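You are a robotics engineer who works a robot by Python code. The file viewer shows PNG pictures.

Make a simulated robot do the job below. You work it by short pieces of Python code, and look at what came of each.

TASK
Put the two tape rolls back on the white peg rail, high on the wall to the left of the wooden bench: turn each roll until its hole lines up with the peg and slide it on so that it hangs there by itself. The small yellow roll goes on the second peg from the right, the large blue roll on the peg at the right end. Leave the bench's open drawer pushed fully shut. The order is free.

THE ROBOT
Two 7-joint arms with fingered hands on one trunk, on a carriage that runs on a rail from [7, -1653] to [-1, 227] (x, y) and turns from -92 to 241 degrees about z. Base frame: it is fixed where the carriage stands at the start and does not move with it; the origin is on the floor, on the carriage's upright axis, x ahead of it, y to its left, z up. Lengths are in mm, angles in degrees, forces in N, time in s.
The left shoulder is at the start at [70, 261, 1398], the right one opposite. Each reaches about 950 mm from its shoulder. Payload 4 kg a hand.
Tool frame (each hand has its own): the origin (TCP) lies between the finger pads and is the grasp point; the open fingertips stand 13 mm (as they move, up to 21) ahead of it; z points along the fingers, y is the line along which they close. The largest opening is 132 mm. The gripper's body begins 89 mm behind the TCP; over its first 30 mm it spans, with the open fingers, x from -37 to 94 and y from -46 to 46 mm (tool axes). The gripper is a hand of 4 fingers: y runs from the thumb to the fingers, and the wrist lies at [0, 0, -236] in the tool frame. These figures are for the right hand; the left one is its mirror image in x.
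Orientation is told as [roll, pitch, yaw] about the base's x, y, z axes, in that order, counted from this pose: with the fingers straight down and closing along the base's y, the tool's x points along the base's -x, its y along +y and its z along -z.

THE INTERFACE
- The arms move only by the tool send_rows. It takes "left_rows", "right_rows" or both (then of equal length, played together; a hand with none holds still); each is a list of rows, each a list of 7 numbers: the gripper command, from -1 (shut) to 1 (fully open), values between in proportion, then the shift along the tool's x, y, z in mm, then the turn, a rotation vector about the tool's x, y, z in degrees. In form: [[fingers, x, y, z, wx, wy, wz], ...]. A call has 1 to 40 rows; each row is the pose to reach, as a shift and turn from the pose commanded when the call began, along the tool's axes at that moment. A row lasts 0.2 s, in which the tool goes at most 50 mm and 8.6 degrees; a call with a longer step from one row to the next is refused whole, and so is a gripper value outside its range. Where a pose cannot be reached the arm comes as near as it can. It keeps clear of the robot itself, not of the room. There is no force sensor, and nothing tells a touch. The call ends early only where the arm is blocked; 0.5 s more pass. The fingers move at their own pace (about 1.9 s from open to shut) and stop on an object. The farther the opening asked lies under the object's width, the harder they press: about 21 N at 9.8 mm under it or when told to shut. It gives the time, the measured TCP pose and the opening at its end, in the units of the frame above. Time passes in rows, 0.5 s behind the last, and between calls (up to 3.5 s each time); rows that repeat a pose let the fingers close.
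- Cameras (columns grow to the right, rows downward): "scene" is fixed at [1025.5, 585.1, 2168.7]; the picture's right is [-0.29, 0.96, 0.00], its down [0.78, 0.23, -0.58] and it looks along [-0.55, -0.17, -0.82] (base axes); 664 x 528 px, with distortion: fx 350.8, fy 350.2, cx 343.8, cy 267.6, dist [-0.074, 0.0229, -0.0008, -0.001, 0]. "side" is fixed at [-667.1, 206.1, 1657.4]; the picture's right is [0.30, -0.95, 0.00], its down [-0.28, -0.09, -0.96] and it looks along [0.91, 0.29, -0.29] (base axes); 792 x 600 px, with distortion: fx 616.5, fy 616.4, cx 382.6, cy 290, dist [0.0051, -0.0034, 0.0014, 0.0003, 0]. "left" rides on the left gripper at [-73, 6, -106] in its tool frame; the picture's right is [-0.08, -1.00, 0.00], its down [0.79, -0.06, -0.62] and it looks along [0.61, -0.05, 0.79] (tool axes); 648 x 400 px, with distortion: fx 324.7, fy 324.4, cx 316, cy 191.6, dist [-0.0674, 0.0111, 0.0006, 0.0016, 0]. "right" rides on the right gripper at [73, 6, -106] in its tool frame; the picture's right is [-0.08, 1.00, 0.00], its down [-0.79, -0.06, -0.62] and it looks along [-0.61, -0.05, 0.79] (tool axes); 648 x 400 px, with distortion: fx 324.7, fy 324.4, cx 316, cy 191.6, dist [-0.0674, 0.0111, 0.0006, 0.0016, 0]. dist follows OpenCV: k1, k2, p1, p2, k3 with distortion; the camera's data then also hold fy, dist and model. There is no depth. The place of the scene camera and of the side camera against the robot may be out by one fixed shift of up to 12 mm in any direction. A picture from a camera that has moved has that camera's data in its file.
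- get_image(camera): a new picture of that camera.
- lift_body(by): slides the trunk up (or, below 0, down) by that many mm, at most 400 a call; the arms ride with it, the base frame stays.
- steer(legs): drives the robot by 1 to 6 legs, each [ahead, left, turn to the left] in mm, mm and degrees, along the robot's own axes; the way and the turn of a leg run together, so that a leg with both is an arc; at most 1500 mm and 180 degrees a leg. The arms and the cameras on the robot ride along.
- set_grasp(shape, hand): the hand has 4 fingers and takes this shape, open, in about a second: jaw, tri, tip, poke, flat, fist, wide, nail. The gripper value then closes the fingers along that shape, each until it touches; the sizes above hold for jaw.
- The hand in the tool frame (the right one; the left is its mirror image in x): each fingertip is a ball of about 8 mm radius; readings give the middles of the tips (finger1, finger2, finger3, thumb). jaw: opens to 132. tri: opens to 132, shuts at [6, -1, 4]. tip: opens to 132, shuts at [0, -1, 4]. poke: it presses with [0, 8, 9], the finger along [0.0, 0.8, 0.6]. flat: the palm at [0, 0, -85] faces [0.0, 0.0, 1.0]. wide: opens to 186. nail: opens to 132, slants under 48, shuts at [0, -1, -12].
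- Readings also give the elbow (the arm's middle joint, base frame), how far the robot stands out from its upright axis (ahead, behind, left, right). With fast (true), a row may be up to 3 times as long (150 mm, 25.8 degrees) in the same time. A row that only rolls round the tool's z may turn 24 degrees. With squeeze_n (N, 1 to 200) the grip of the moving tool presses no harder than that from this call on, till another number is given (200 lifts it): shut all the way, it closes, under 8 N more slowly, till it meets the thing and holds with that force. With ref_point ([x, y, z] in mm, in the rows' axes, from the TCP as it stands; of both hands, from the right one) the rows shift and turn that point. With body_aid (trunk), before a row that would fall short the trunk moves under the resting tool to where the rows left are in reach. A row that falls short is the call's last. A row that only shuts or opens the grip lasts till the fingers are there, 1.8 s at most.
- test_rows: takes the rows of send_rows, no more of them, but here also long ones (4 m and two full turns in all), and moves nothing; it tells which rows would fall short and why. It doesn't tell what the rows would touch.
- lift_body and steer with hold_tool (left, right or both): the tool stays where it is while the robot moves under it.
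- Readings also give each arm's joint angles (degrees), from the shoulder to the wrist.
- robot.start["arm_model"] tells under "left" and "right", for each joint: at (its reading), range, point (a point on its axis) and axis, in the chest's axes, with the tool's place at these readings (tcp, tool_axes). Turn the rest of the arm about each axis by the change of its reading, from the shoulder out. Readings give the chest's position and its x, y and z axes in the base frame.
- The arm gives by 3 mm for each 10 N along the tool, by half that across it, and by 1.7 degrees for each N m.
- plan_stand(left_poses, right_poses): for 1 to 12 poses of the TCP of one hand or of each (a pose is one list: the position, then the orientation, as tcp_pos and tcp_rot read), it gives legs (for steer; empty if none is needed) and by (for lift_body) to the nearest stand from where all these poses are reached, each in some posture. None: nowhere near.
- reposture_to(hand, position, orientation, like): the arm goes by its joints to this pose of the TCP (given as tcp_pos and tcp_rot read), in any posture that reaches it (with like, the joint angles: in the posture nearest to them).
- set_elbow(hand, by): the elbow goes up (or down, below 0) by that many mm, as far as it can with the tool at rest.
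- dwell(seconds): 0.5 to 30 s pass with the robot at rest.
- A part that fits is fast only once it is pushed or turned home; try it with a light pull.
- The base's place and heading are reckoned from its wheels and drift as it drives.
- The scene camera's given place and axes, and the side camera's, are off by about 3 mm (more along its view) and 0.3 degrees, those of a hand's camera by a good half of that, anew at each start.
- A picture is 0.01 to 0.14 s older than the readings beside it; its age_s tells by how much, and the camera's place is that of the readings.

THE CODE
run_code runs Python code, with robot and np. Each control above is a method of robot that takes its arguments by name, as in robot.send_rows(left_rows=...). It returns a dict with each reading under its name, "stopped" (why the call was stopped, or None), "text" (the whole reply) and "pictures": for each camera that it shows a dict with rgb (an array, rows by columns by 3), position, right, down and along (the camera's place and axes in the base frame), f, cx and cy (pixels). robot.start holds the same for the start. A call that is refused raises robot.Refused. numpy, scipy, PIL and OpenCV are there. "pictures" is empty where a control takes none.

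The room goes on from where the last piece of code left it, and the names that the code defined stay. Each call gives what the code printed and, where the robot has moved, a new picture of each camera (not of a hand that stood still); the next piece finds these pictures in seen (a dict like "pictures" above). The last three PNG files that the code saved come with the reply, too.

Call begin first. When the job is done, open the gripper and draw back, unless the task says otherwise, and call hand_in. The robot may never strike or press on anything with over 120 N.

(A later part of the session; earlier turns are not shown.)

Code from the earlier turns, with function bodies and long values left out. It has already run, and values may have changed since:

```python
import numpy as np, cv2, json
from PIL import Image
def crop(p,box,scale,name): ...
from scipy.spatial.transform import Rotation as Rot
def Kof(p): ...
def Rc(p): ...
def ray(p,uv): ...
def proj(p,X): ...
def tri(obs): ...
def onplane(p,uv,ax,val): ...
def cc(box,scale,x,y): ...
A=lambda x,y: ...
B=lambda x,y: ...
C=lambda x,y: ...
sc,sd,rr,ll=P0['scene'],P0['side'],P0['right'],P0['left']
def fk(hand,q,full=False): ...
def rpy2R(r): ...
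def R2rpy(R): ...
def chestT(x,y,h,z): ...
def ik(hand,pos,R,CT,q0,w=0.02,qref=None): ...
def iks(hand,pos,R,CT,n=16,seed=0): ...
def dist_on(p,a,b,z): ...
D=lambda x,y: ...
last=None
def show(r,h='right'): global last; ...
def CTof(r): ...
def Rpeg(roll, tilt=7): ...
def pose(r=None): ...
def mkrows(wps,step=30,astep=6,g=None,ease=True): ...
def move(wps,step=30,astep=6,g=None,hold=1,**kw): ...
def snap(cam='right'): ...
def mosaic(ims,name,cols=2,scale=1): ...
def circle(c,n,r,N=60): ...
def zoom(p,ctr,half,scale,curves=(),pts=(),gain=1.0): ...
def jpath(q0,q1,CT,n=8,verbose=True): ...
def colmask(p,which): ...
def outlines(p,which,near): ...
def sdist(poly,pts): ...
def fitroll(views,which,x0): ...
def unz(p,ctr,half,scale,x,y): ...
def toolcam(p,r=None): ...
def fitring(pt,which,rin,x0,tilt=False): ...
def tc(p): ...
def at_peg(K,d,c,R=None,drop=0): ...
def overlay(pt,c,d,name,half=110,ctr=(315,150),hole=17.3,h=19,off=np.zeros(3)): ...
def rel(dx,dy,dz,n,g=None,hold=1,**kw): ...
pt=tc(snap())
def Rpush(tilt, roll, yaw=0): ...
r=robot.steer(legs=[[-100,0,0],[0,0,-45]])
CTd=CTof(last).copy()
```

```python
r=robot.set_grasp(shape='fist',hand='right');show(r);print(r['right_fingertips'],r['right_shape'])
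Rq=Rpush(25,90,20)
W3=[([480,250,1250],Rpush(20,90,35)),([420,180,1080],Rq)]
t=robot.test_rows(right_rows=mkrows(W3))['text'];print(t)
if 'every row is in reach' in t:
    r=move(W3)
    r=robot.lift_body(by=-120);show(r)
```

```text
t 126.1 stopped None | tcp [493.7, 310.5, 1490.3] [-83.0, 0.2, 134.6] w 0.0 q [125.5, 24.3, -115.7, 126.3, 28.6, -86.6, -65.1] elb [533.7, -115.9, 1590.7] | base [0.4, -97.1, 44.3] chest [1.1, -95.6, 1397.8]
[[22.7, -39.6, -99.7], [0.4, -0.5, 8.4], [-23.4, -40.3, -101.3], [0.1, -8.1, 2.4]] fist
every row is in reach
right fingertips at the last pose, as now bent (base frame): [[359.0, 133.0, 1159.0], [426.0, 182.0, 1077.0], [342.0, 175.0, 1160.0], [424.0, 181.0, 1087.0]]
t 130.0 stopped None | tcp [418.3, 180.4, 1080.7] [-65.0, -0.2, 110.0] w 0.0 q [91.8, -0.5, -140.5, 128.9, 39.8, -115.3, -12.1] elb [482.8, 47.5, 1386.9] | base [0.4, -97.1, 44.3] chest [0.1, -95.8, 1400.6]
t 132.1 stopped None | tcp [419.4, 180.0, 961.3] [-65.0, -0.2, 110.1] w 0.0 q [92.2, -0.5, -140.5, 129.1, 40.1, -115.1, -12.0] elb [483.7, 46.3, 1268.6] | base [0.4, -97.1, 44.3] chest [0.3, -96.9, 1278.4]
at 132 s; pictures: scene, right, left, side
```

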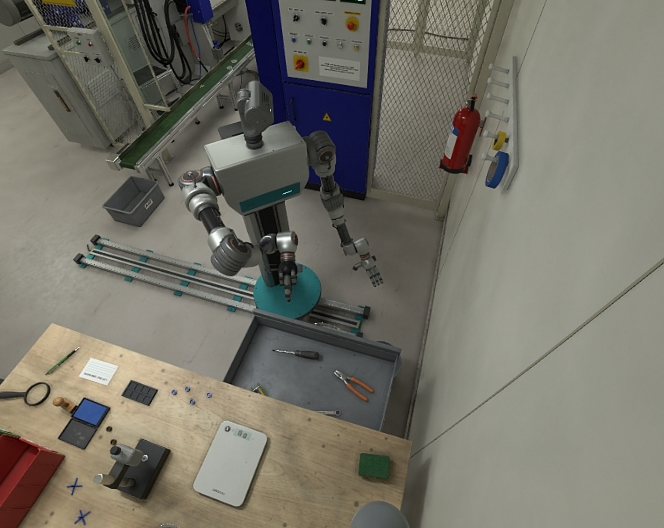

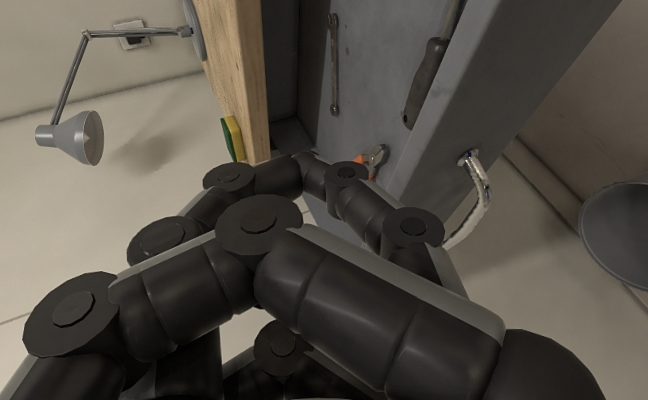

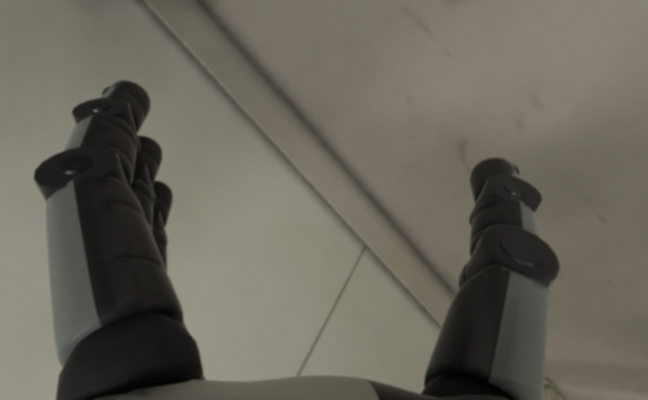

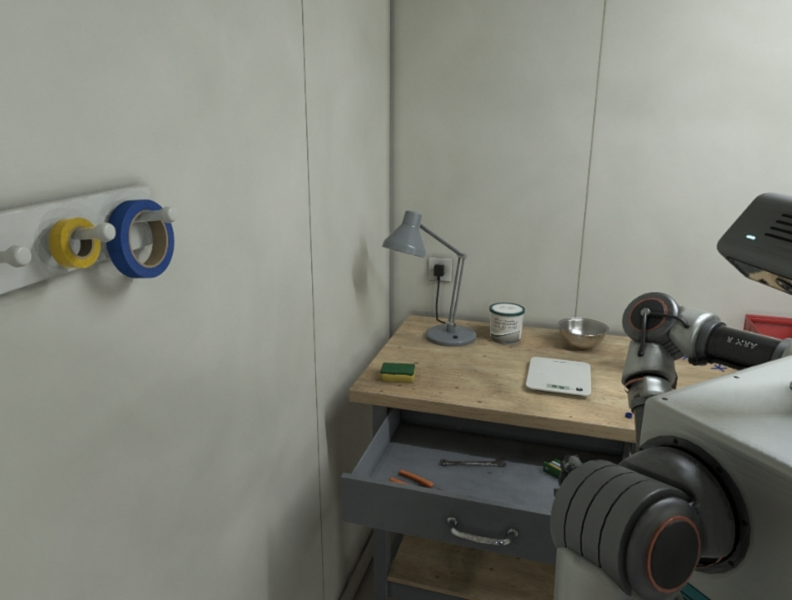

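```python
W4=[([400,180,940],Rq),([400,180,800],Rq),([800,180,800],Rq)]
print(robot.test_rows(right_rows=mkrows(W4))['text'])
CT=CTof(last)
p0,R_=pose()
for q,m,el in iks('right',p0,R_,CT,14): print(q,round(m),el)
for q,m,el in iks('right',np.array([390,180,930.]),Rq,CT,14): print('  ',q,round(m),el)
```

```text
every row is in reach
right fingertips at the last pose, as now bent (base frame): [[739.0, 132.0, 877.0], [806.0, 181.0, 801.0], [721.0, 175.0, 878.0], [804.0, 180.0, 811.0]]
[   9.9    5.2  -62.2  111.9  -54.7  -99.4 -109.3] 16 [ 293.6 -182.8  913. ]
[ -6.9  -7.6 -36.2 131.3 120.7  80.4  38.1] 13 [ 172.5 -199.2  911.1]
[  21.1   11.4  -74.1  113.3  -44.5 -110.1  -99.5] 5 [ 365.1 -166.2  935.1]
[-16.5 -19.5 -29.1 131.6 117.9  65.   30.5] 4 [  84.8 -185.6  938.7]
[  90.3   -0.5 -122.3  114.3 -141.5  115.   144.6] 0 [ 478.    48.3 1263.6]
   [   5.9    3.5  -63.7  107.3  -58.9  -97.1 -105.1] 18 [ 266.5 -193.4  908.2]
   [ -6.7  -4.  -42.8 127.6 117.5  83.7  46.5] 16 [ 185.6 -214.3  908.1]
   [  17.3    9.3  -76.   108.6  -48.2 -108.6  -96.2] 6 [ 338.5 -172.4  924.9]
   [  87.1   -6.9 -125.8  109.9 -139.7  115.   149.3] 0 [ 444.8   72.2 1241.8]
at 132 s; pictures: scene, side
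```

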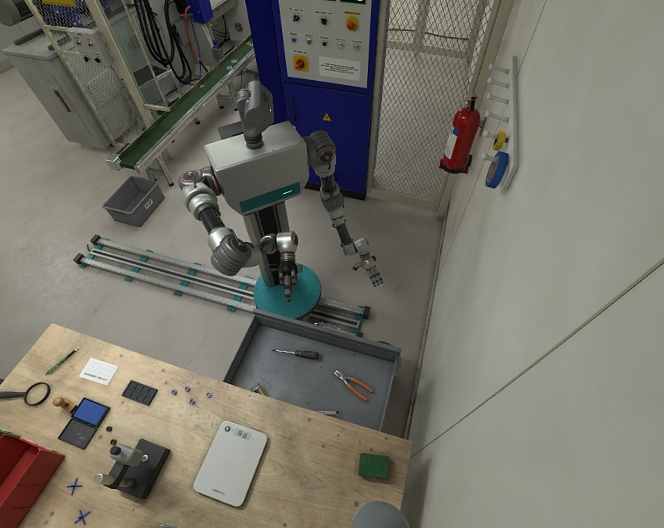

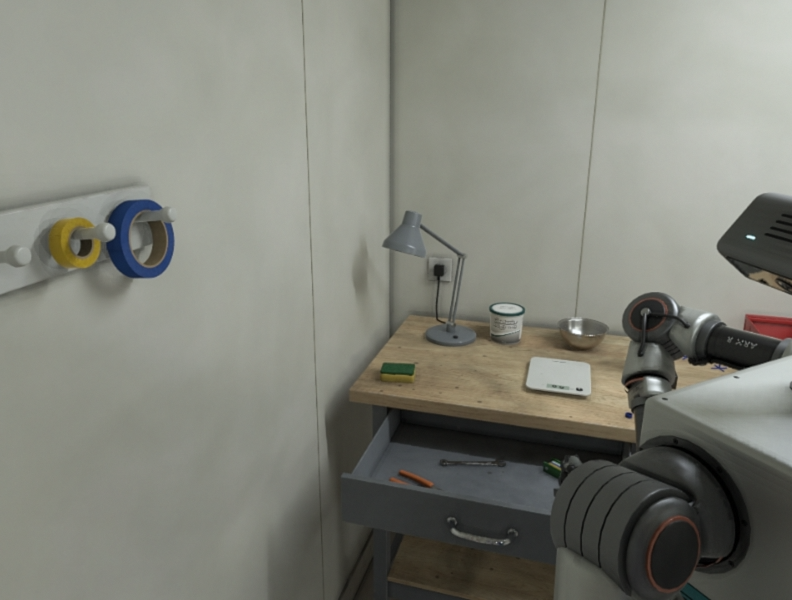

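```python
VD=[snap()]
r=move(W4[:2],step=20);VD.append(snap())
```

```text
t 134.4 stopped None | tcp [398.5, 178.7, 798.6] [-65.0, -0.2, 110.1] w 0.0 q [68.3, -2.6, -146.8, 104.2, 25.2, -111.9, -15.1] elb [450.5, 29.9, 1115.9] | base [0.4, -97.1, 44.3] chest [0.4, -96.8, 1278.2]
at 134 s; pictures: scene, right, side
```

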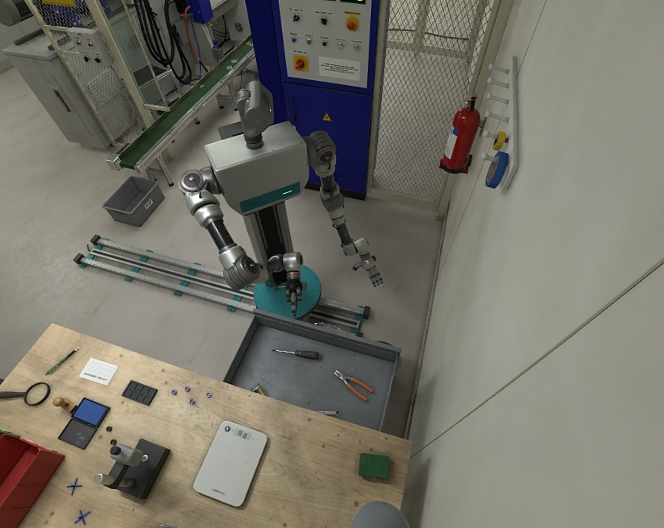

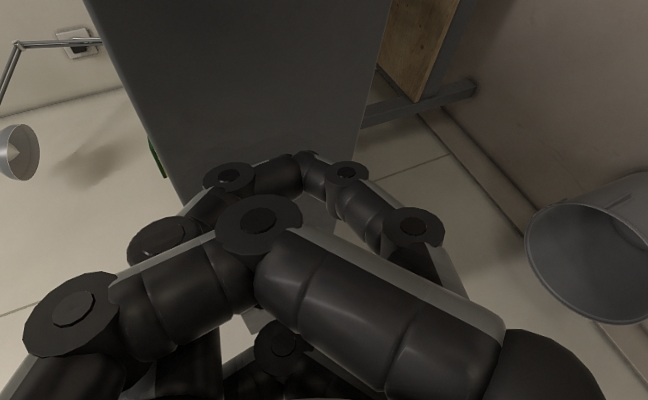

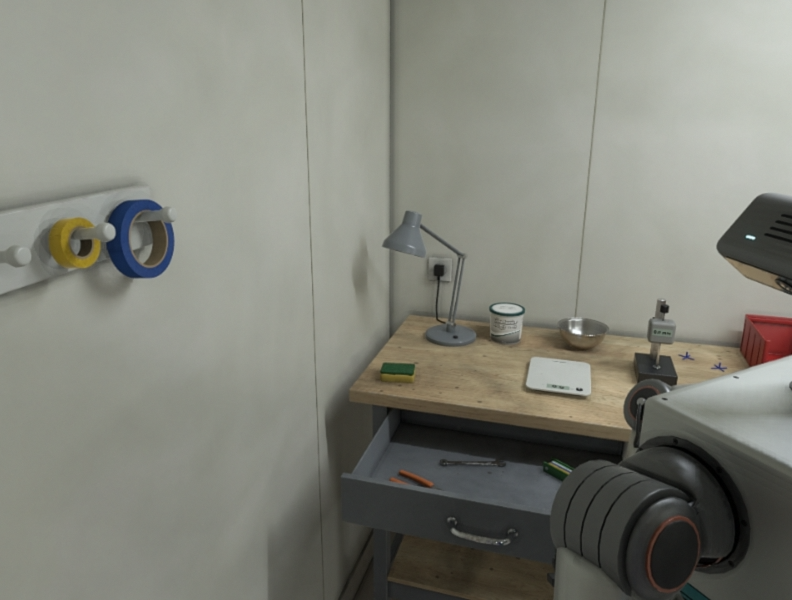

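```python
print('neighbour bottom-left',onplane(sd,(637,477),2,746),'leg',tri([(sd,(373,406)),(VD[0],(268,121))]))
r=move([([455,180,800],Rq)],step=5,hold=0)
if r['stopped'] is None: r=move([([720,180,800],Rq)],step=9)
print(r['right_fingertips'])
crop(snap('side'),(330,340,670,600),3.5,'a.png')
```

```text
neighbour bottom-left [825.    1.7 746. ] leg (array([992.5, 750.6, 771.3]), [array([ 3.8, -8.2]), array([9.2, 3.4])])
t 137.2 stopped None | tcp [454.5, 180.4, 799.1] [-64.9, 0.2, 110.0] w 0.0 q [67.1, 6.9, -142.1, 102.2, 15.4, -107.7, -24.3] elb [488.9, -15.3, 1111.4] | base [0.4, -97.1, 44.3] chest [0.3, -96.8, 1278.6]
t 143.7 stopped None | tcp [719.3, 181.7, 801.9] [-65.0, 0.2, 110.1] w 0.0 q [63.3, 31.3, -123.1, 78.9, -4.8, -71.1, -45.3] elb [561.1, -154.6, 1113.6] | base [0.4, -97.1, 44.3] chest [0.1, -96.7, 1277.9]
[[22.7, -39.6, -99.7], [0.0, -5.2, 4.6], [-23.2, -40.2, -101.7], [-0.2, -14.4, -0.4]]
at 144 s; pictures: scene, right, side, a.png
```

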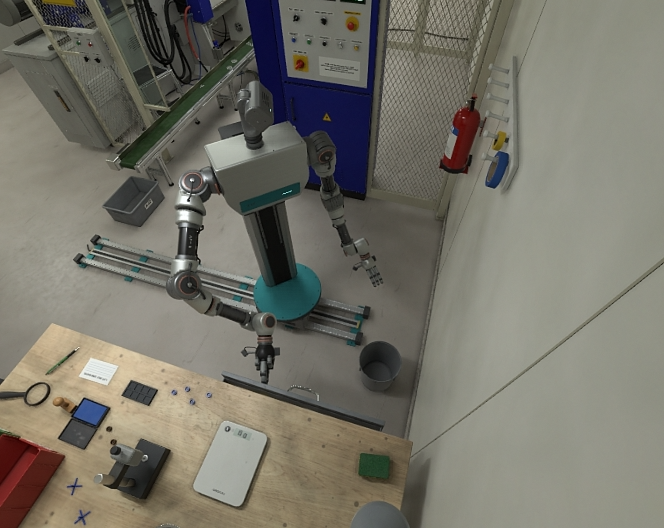

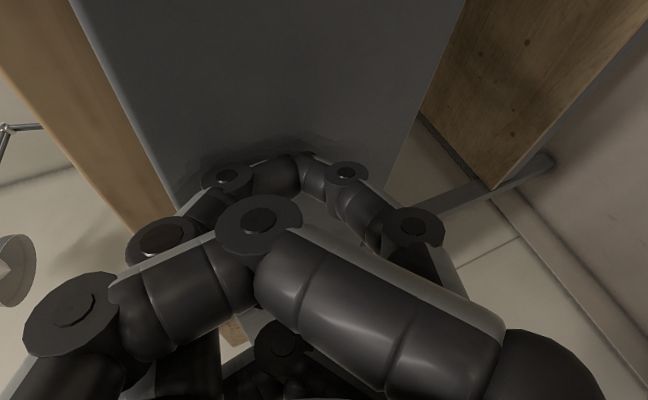

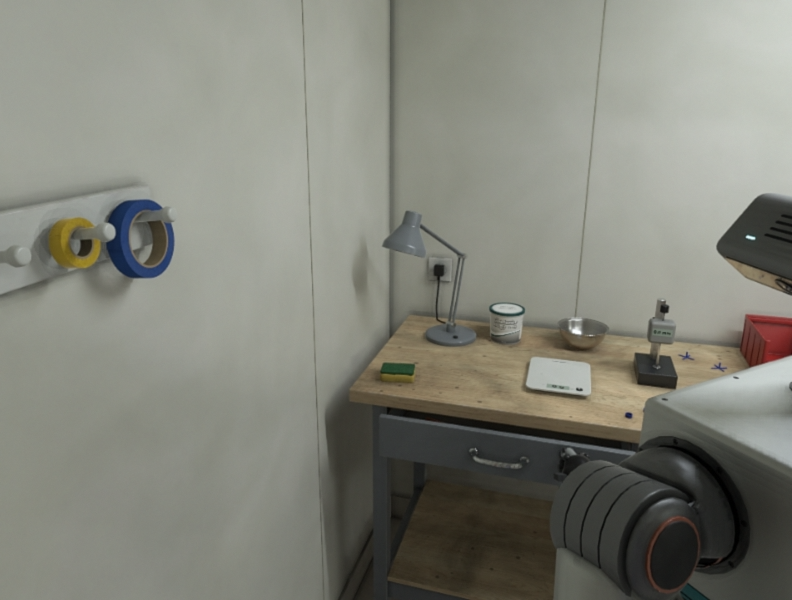

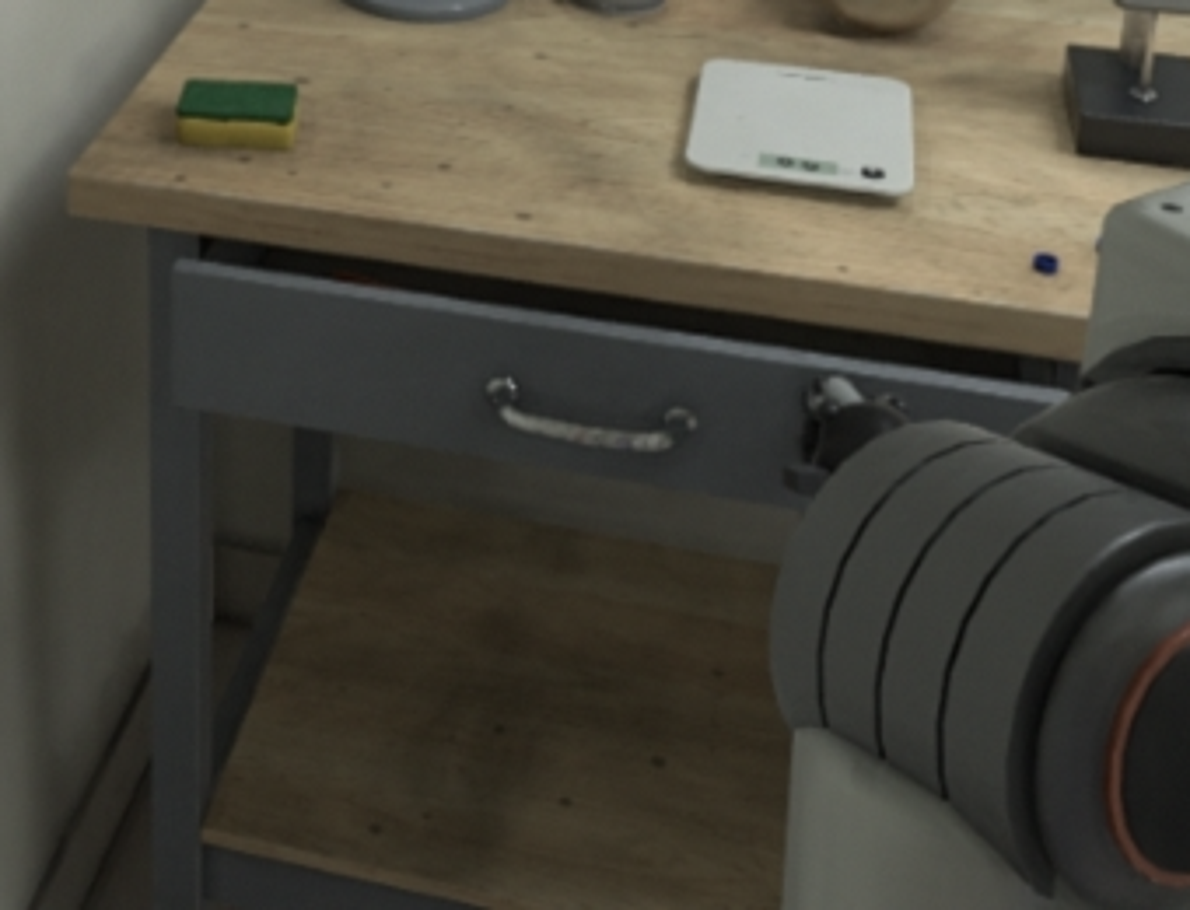

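```python
Rq2=Rpush(8,90,15)
W5=[([700,180,800],Rq),([700,180,780],Rq2),([820,180,780],Rq2)]
t=robot.test_rows(right_rows=mkrows(W5))['text'];print(t)
if 'every row is in reach' in t:
    r=move(W5[:2],step=10,astep=4)
    r=move([([780,180,780],Rq2)],step=5);print(r['right_fingertips'])
    SD=[snap('side')];crop(SD[-1],(330,340,670,600),3.5,'a.png')
```

```text
every row is in reach
right fingertips at the last pose, as now bent (base frame): [[738.0, 131.0, 833.0], [827.0, 178.0, 784.0], [724.0, 175.0, 833.0], [824.0, 177.0, 794.0]]
t 146.1 stopped None | tcp [701.0, 176.2, 780.3] [-82.0, 0.0, 104.7] w 0.0 q [53.6, 21.0, -124.5, 61.8, -12.9, -84.6, -35.3] elb [506.8, -118.9, 1053.8] | base [0.4, -97.1, 44.3] chest [0.4, -96.7, 1277.9]
t 149.7 stopped None | tcp [779.8, 180.1, 779.8] [-82.0, 0.0, 105.2] w 0.0 q [52.5, 20.4, -120.8, 46.1, -16.1, -69.6, -33.8] elb [504.0, -114.1, 1045.4] | base [0.4, -97.1, 44.3] chest [0.1, -96.8, 1278.2]
[[22.7, -39.6, -99.7], [0.2, -6.4, 3.8], [-23.2, -40.2, -101.7], [0.1, -15.2, 1.0]]
at 150 s; pictures: scene, right, side, a.png
```

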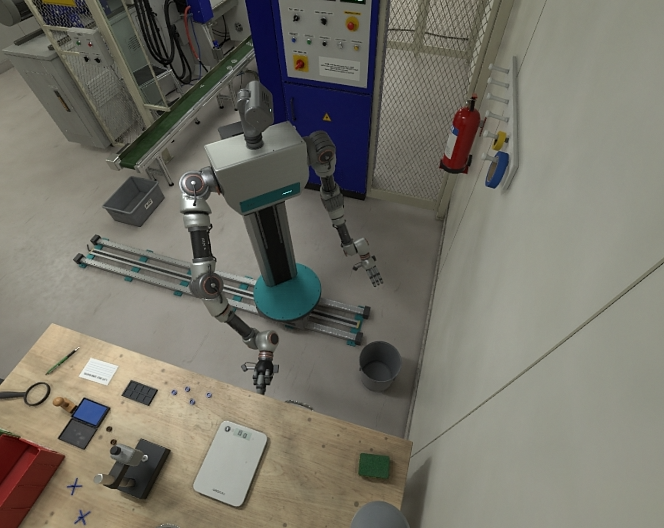

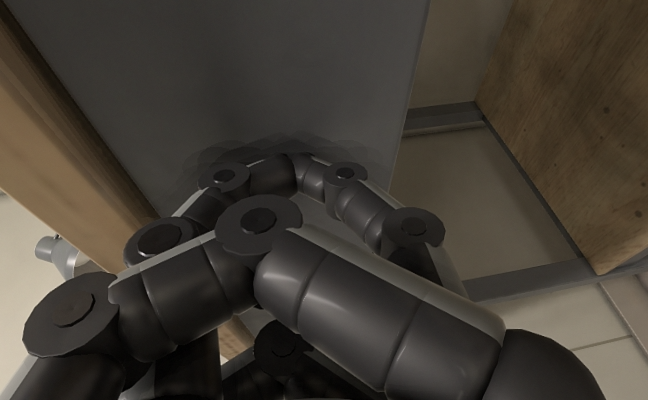

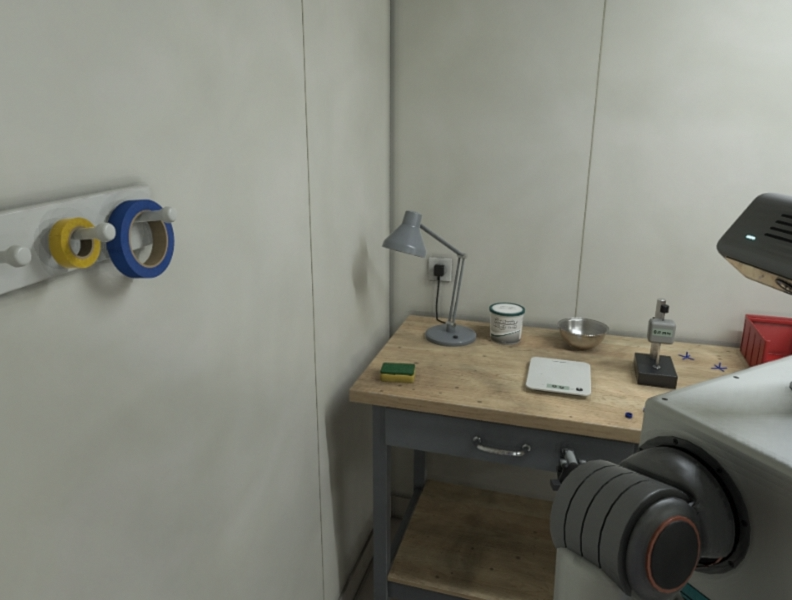

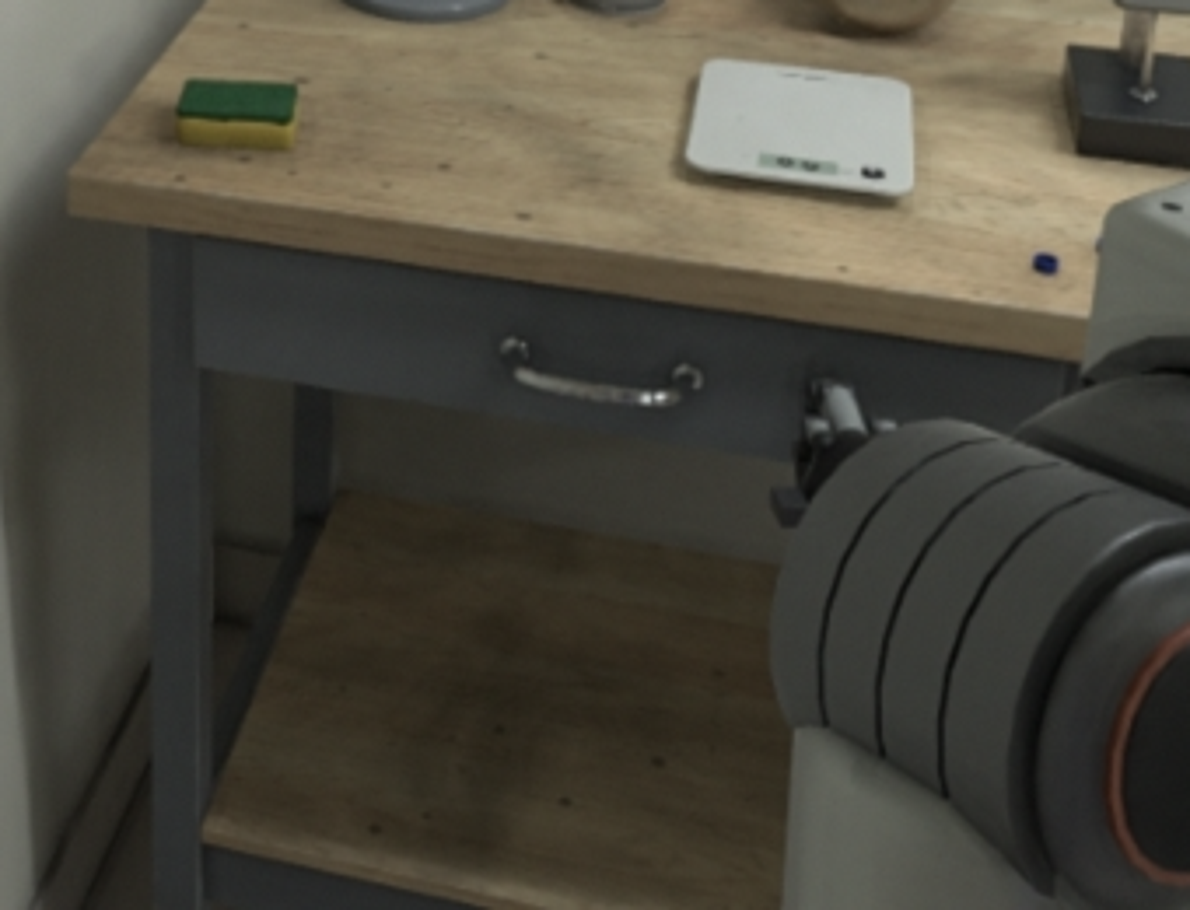

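```python
def gray(p): return cv2.cvtColor(p['rgb'],cv2.COLOR_RGB2GRAY).astype(np.float32)
g0=gray(SD[0]);S=8
tpl=cv2.resize(g0[433:461,468:536],None,fx=S,fy=S,interpolation=cv2.INTER_CUBIC)
def handle_shift(p):
    g=cv2.resize(gray(p)[421:466,462:545],None,fx=S,fy=S,interpolation=cv2.INTER_CUBIC)
    res=cv2.matchTemplate(g,tpl,cv2.TM_CCOEFF_NORMED);_,mx,_,loc=cv2.minMaxLoc(res)
    d=np.array(loc)/S-[6,12]
    X=np.array([780,340,797.]);J=(proj(sd,X+[10,0,0])-proj(sd,X))/10
    return float(d@J/(J@J)),mx
dirx=Rq2.T@np.array([1.,0,0])
prev=0;tot=0
for k in range(9):
    r=rel(*(dirx*5),2,hold=1);tot+=5
    SD.append(snap('side'));sh,mx=handle_shift(SD[-1])
    print('   pushed',tot,'drawer moved',round(sh,1),round(mx,2),r['right_fingertips'][1],r['right_fingertips'][3])
    if r['stopped'] or sh-prev<2: break
    prev=sh
crop(SD[-1],(330,340,670,600),3.5,'a.png')
```

```text
t 150.4 stopped None | tcp [784.2, 181.3, 779.0] [-82.1, 0.1, 105.2] w 0.0 q [52.5, 20.2, -120.9, 45.0, -16.1, -68.8, -33.6] elb [502.5, -115.1, 1050.1] | base [0.4, -97.1, 44.3] chest [0.2, -96.7, 1278.2]
   pushed 5 drawer moved 4.5 0.93 [0.2, -6.4, 3.8] [-0.4, -16.1, 0.8]
t 151.2 stopped None | tcp [790.9, 180.9, 778.9] [-82.0, 0.1, 105.2] w 0.0 q [52.4, 19.9, -121.0, 43.6, -16.1, -67.6, -33.3] elb [503.1, -111.1, 1046.3] | base [0.4, -97.1, 44.3] chest [0.1, -96.7, 1278.2]
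   pushed 10 drawer moved 10.1 0.84 [0.2, -6.4, 3.8] [-0.4, -16.1, 0.8]
t 151.9 stopped None | tcp [793.6, 182.3, 779.7] [-82.0, 0.1, 105.2] w 0.0 q [52.5, 19.8, -121.1, 42.6, -16.1, -66.7, -33.0] elb [500.6, -112.6, 1046.3] | base [0.4, -97.1, 44.3] chest [-0.0, -96.6, 1278.2]
   pushed 15 drawer moved 14.2 0.81 [0.2, -6.4, 3.8] [-0.4, -16.1, 0.8]
t 152.7 stopped None | tcp [801.0, 181.1, 778.6] [-82.0, 0.1, 105.2] w 0.0 q [52.4, 19.4, -121.2, 40.9, -16.0, -65.5, -32.6] elb [496.1, -110.8, 1044.7] | base [0.4, -97.1, 44.3] chest [-0.0, -96.8, 1278.2]
   pushed 20 drawer moved 19.5 0.84 [0.2, -6.4, 3.8] [-0.4, -16.1, 0.8]
t 153.6 stopped None | tcp [805.2, 182.6, 779.0] [-82.0, 0.0, 105.2] w 0.0 q [52.3, 19.1, -121.3, 39.4, -16.0, -64.3, -32.2] elb [498.1, -109.8, 1041.3] | base [0.4, -97.1, 44.3] chest [-0.1, -96.7, 1278.2]
   pushed 25 drawer moved 24.8 0.86 [0.5, -8.0, 4.1] [-0.4, -16.1, 0.8]
t 154.3 stopped None | tcp [808.6, 182.1, 780.3] [-82.0, 0.0, 105.2] w 0.0 q [52.4, 19.0, -121.4, 38.5, -16.0, -63.6, -32.0] elb [498.1, -109.8, 1041.3] | base [0.4, -97.1, 44.3] chest [0.4, -96.6, 1278.2]
   pushed 30 drawer moved 29.2 0.94 [0.5, -8.0, 4.1] [-0.3, -16.9, 0.6]
t 155.1 stopped None | tcp [816.7, 180.0, 779.9] [-82.1, 0.1, 105.0] w 0.0 q [52.2, 18.3, -121.7, 36.1, -15.9, -61.9, -31.4] elb [495.5, -105.9, 1044.8] | base [0.4, -97.1, 44.3] chest [0.3, -96.7, 1278.2]
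   pushed 35 drawer moved 45.4 0.76 [0.5, -8.0, 4.1] [-0.3, -16.9, 0.6]
t 155.9 stopped None | tcp [821.5, 180.7, 779.1] [-82.0, 0.1, 105.2] w 0.0 q [52.0, 17.9, -121.8, 34.4, -15.9, -60.7, -30.9] elb [494.5, -105.6, 1043.0] | base [0.4, -97.1, 44.3] chest [0.4, -96.7, 1278.2]
   pushed 40 drawer moved 45.4 0.76 [0.5, -8.0, 4.1] [-0.3, -16.9, 0.6]
at 156 s; pictures: scene, right, side, a.png
```

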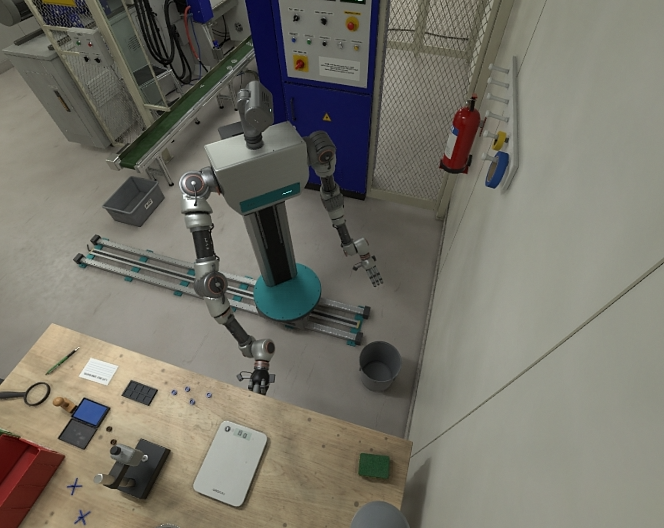

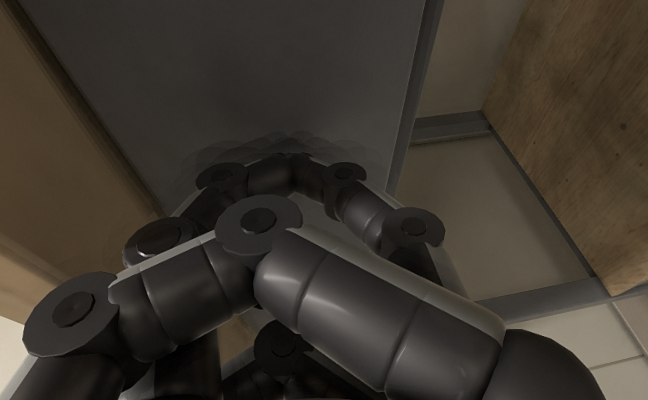

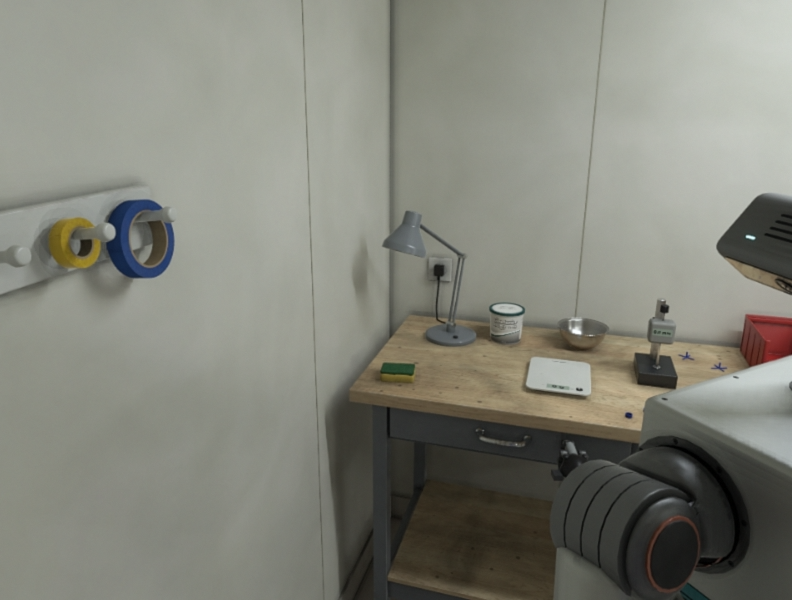

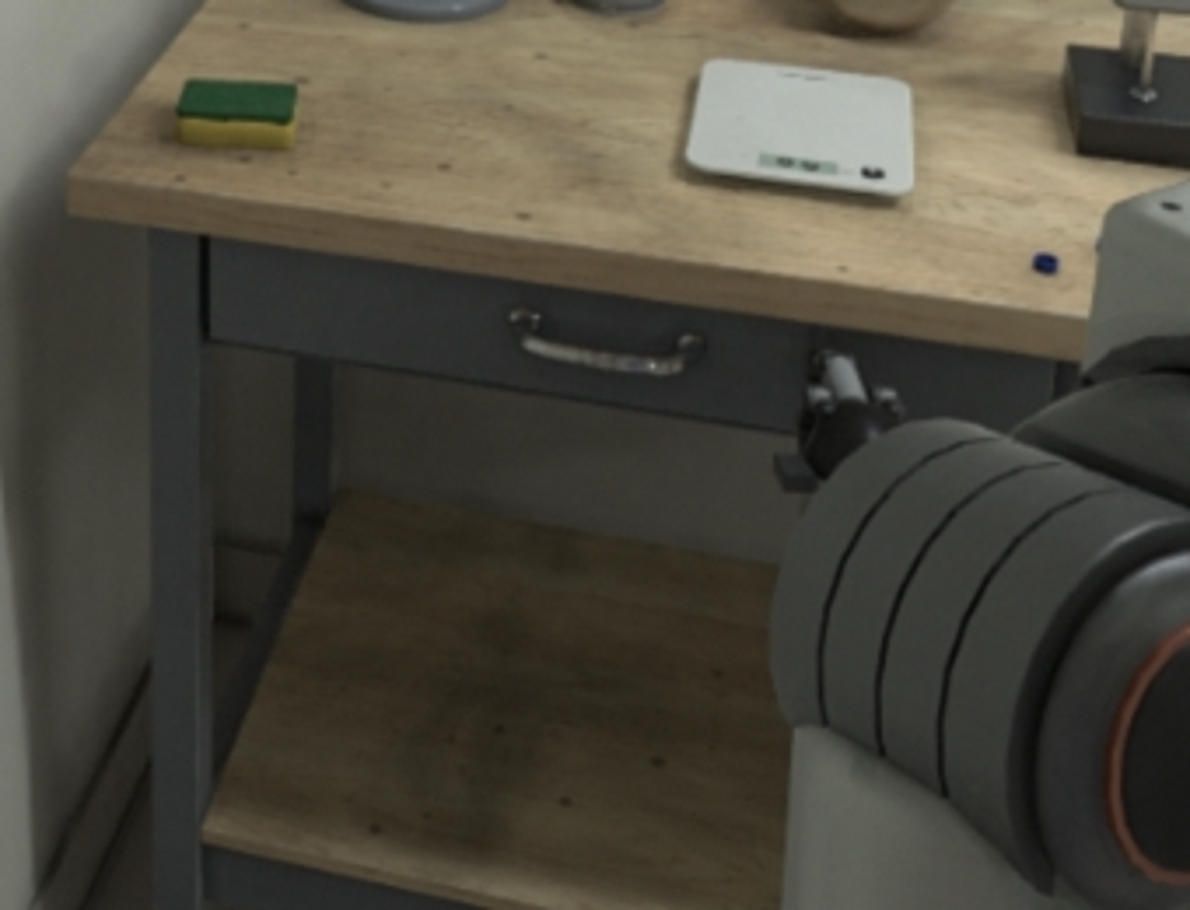

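```python
for k in range(3):
    r=rel(*(dirx*3),2,hold=1);tot+=3
    SD.append(snap('side'));sh,mx=handle_shift(SD[-1])
    print('   pushed',tot,'drawer moved',round(sh,1),round(mx,2),r['right_fingertips'][1],r['right_fingertips'][3])
    if r['stopped']: break
```

```text
t 156.7 stopped None | tcp [825.1, 181.3, 779.9] [-82.0, -0.1, 105.1] w 0.0 q [51.9, 17.6, -122.0, 33.0, -15.8, -59.7, -30.6] elb [490.0, -104.0, 1040.3] | base [0.4, -97.1, 44.3] chest [0.3, -96.7, 1278.2]
   pushed 43 drawer moved 45.2 0.76 [0.5, -8.0, 4.1] [-0.3, -16.9, 0.6]
t 157.6 stopped None | tcp [827.3, 181.9, 779.2] [-82.0, 0.0, 105.2] w 0.0 q [51.8, 17.3, -122.1, 32.0, -15.8, -59.0, -30.3] elb [489.9, -99.4, 1040.6] | base [0.4, -97.1, 44.3] chest [0.2, -96.7, 1278.2]
   pushed 46 drawer moved 45.2 0.77 [0.5, -8.0, 4.1] [-0.3, -16.9, 0.6]
t 158.3 stopped None | tcp [827.6, 181.9, 779.0] [-82.1, 0.1, 105.2] w 0.0 q [51.5, 16.8, -122.3, 30.9, -15.8, -58.5, -30.1] elb [489.1, -98.0, 1037.4] | base [0.4, -97.2, 44.3] chest [-0.7, -95.6, 1278.6]
   pushed 49 drawer moved 45.2 0.77 [0.5, -8.0, 4.1] [-0.3, -16.9, 0.6]
at 158 s; pictures: scene, right, side
```

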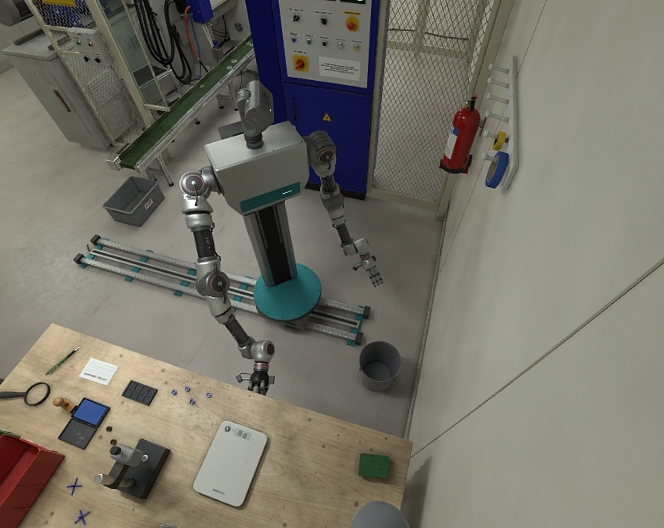

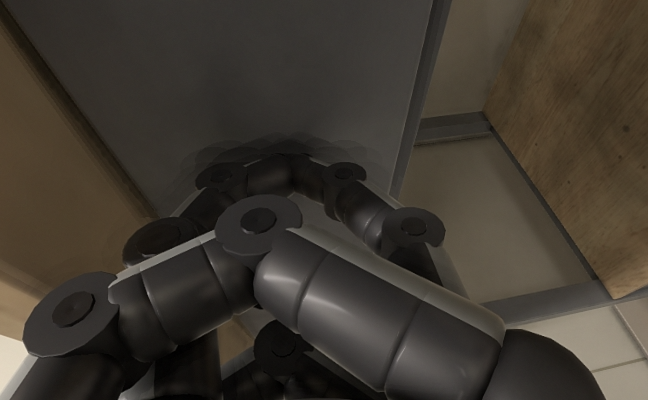

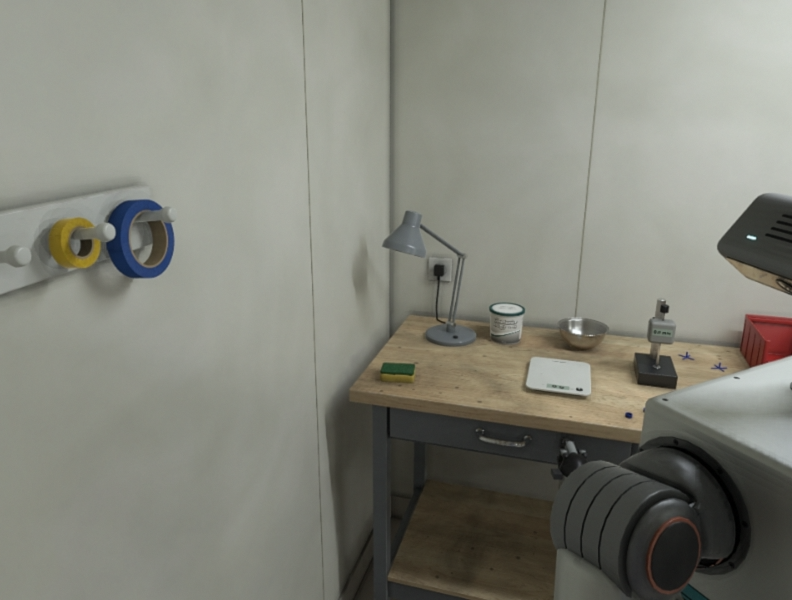

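```python
r=move([([790,180,780],Rq2)],step=10,hold=0)
r=move([([600,180,800],Rq2),([560,180,850],Rpush(20,90,15))],step=25)
r=robot.set_grasp(shape='jaw',hand='right');show(r)
r=robot.steer(legs=[[0,0,0.0001]]) if False else r
# drive 300 mm along the rail, away from the wall
h=np.radians(last['robot x, y, heading'][2])
r=robot.steer(legs=[[-300*np.sin(h),-300*np.cos(h),0]]);show(r)
r=robot.dwell(seconds=3)
pS=snap('side');print('drawer',handle_shift(pS))
crop(pS,(330,340,792,560),3,'a.png');crop(pS,(0,160,220,320),5,'b.png');crop(snap('scene'),(440,30,560,210),6,'c.png')
```

```text
t 159.5 stopped None | tcp [791.0, 179.2, 781.2] [-82.0, 0.0, 105.1] w 0.0 q [52.2, 20.5, -119.7, 43.8, -17.1, -67.3, -33.7] elb [502.7, -115.8, 1045.9] | base [0.4, -97.1, 44.3] chest [-0.6, -95.3, 1278.7]
t 162.4 stopped None | tcp [564.6, 182.4, 851.1] [-69.9, -0.2, 104.9] w 0.0 q [52.4, 25.3, -111.1, 96.2, -11.4, -103.6, -53.0] elb [517.1, -138.3, 1056.1] | base [0.4, -97.1, 44.3] chest [-0.3, -95.1, 1278.5]
t 163.3 stopped None | tcp [564.9, 182.4, 851.0] [-70.0, -0.2, 104.9] w 130.5 q [52.4, 25.3, -111.2, 96.2, -11.4, -103.6, -53.0] elb [520.6, -136.0, 1059.4] | base [0.4, -97.1, 44.3] chest [-0.3, -95.3, 1278.5]
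t 165.9 stopped None | tcp [564.8, -116.1, 850.1] [-70.0, -0.2, 105.0] w 131.3 q [52.4, 25.3, -111.2, 96.2, -11.5, -103.6, -53.0] elb [518.7, -435.3, 1053.3] | base [-2.2, -392.8, 44.7] chest [1.0, -394.9, 1279.3]
drawer (45.95749350356853, 0.8074730634689331)
at 169 s; pictures: scene, right, left, side, a.png, b.png, c.png
```

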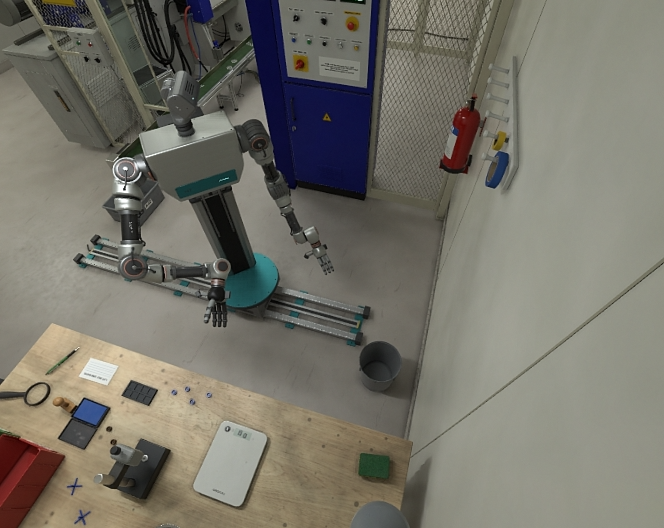

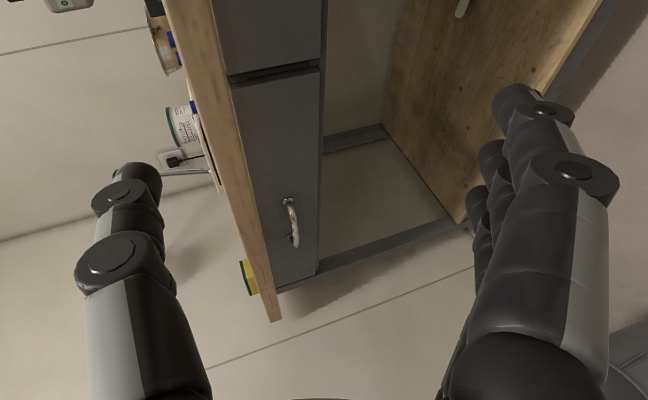

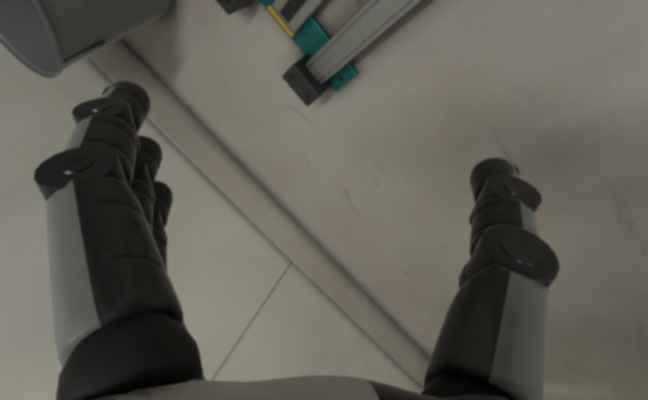

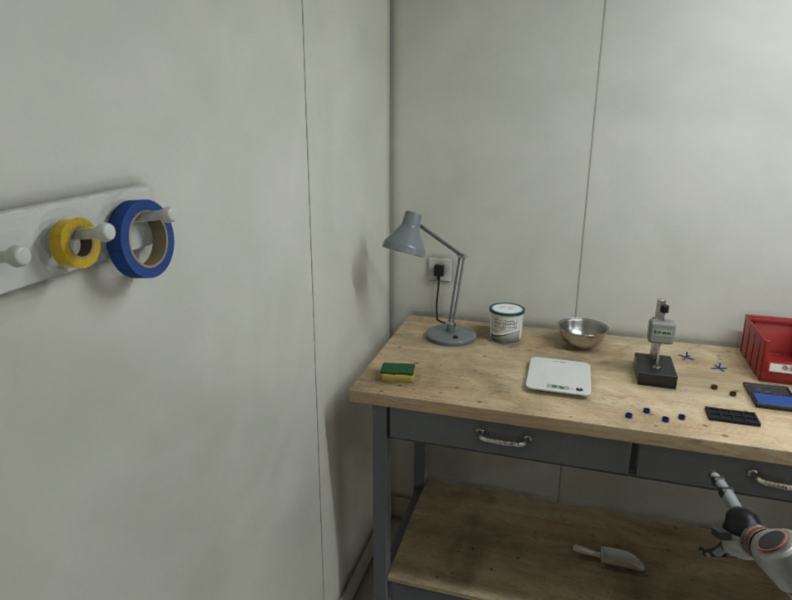

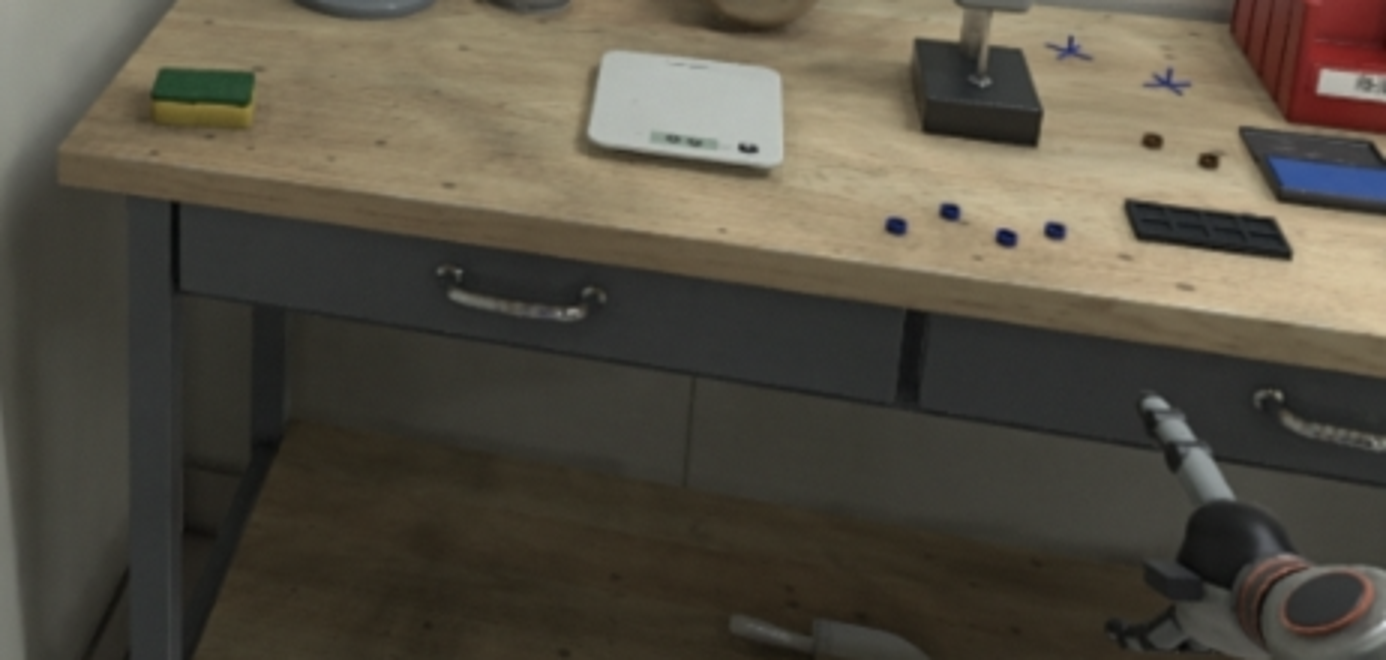

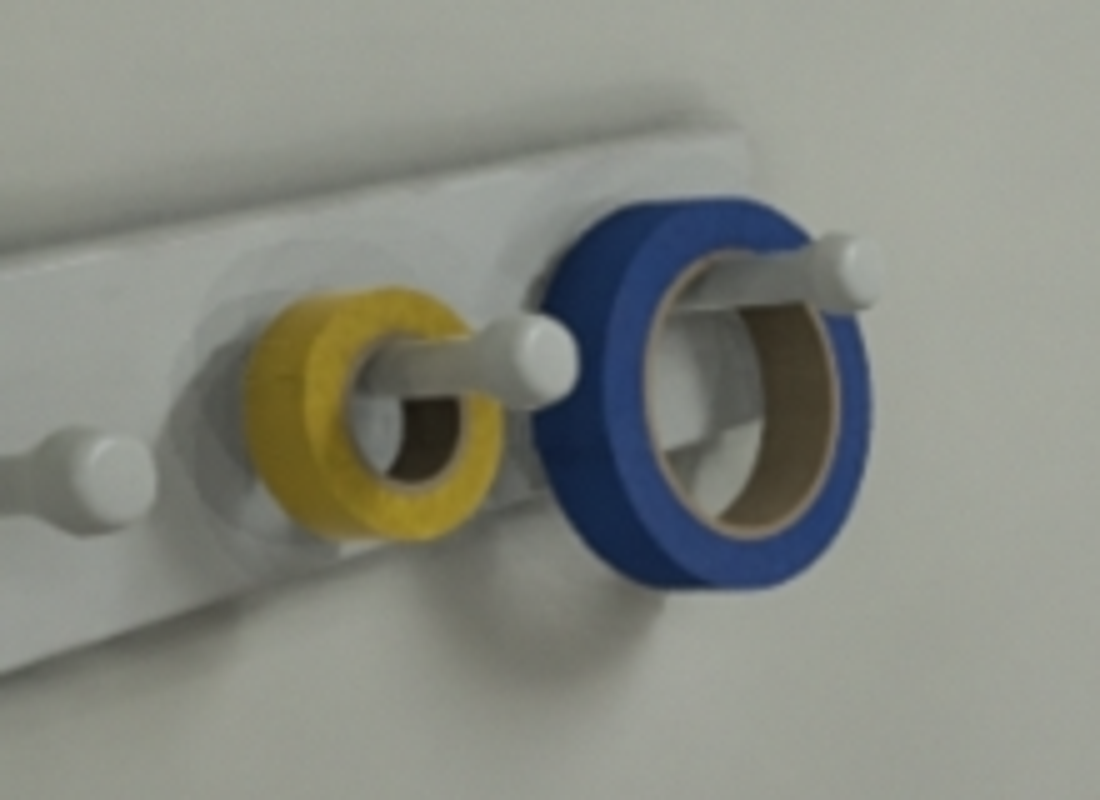

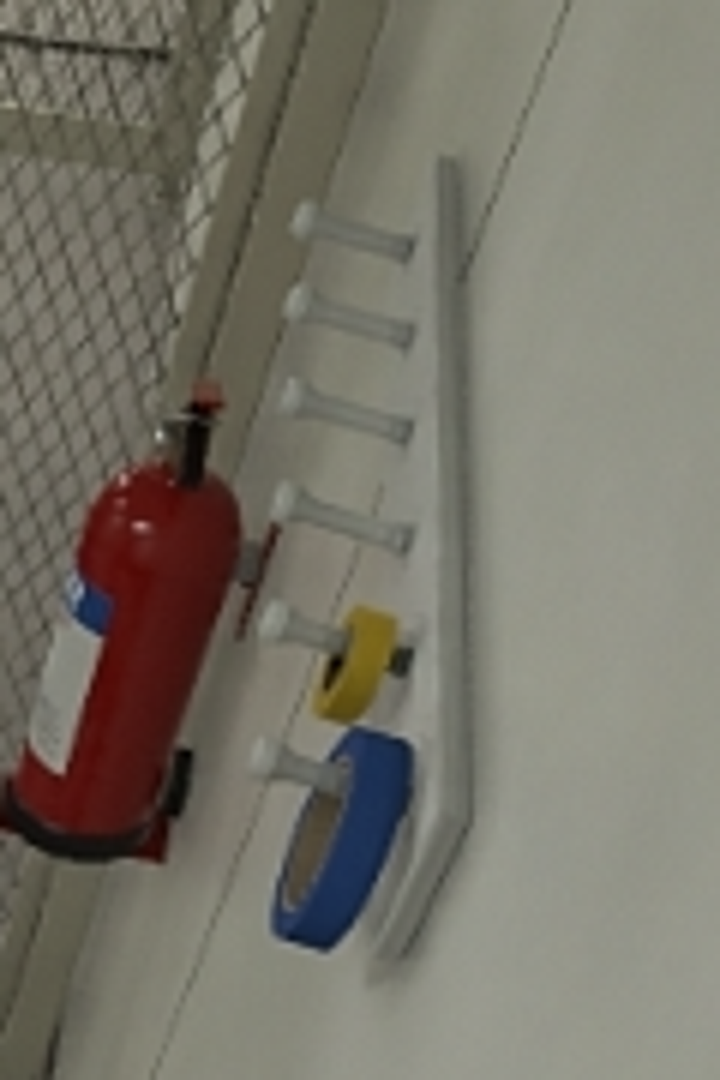

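```python
def cen(p,w,box):
    m=colmask(p,w)[box[1]:box[3],box[0]:box[2]];ys,xs=np.nonzero(m);return round(xs.mean()+box[0],2),round(ys.mean()+box[1],2)
for k in range(6):
    robot.dwell(seconds=0.7+0.13*k);p=snap('side');q=snap('scene')
    print(cen(p,'b',(90,180,200,300)),cen(p,'y',(30,200,110,290)),cen(q,'b',(478,145,520,195)))
```

```text
(np.float64(132.93), np.float64(239.97)) (np.float64(68.99), np.float64(243.61)) (np.float64(498.76), np.float64(169.7))
(np.float64(132.91), np.float64(239.97)) (np.float64(68.99), np.float64(243.67)) (np.float64(498.72), np.float64(169.73))
(np.float64(132.94), np.float64(239.97)) (np.float64(69.0), np.float64(243.72)) (np.float64(498.73), np.float64(169.72))
(np.float64(132.98), np.float64(239.96)) (np.float64(68.97), np.float64(243.69)) (np.float64(498.71), np.float64(169.74))
(np.float64(132.95), np.float64(239.95)) (np.float64(69.02), np.float64(243.67)) (np.float64(498.76), np.float64(169.72))
(np.float64(132.92), np.float64(239.96)) (np.float64(69.01), np.float64(243.68)) (np.float64(498.74), np.float64(169.73))
at 175 s; pictures: scene, side
```

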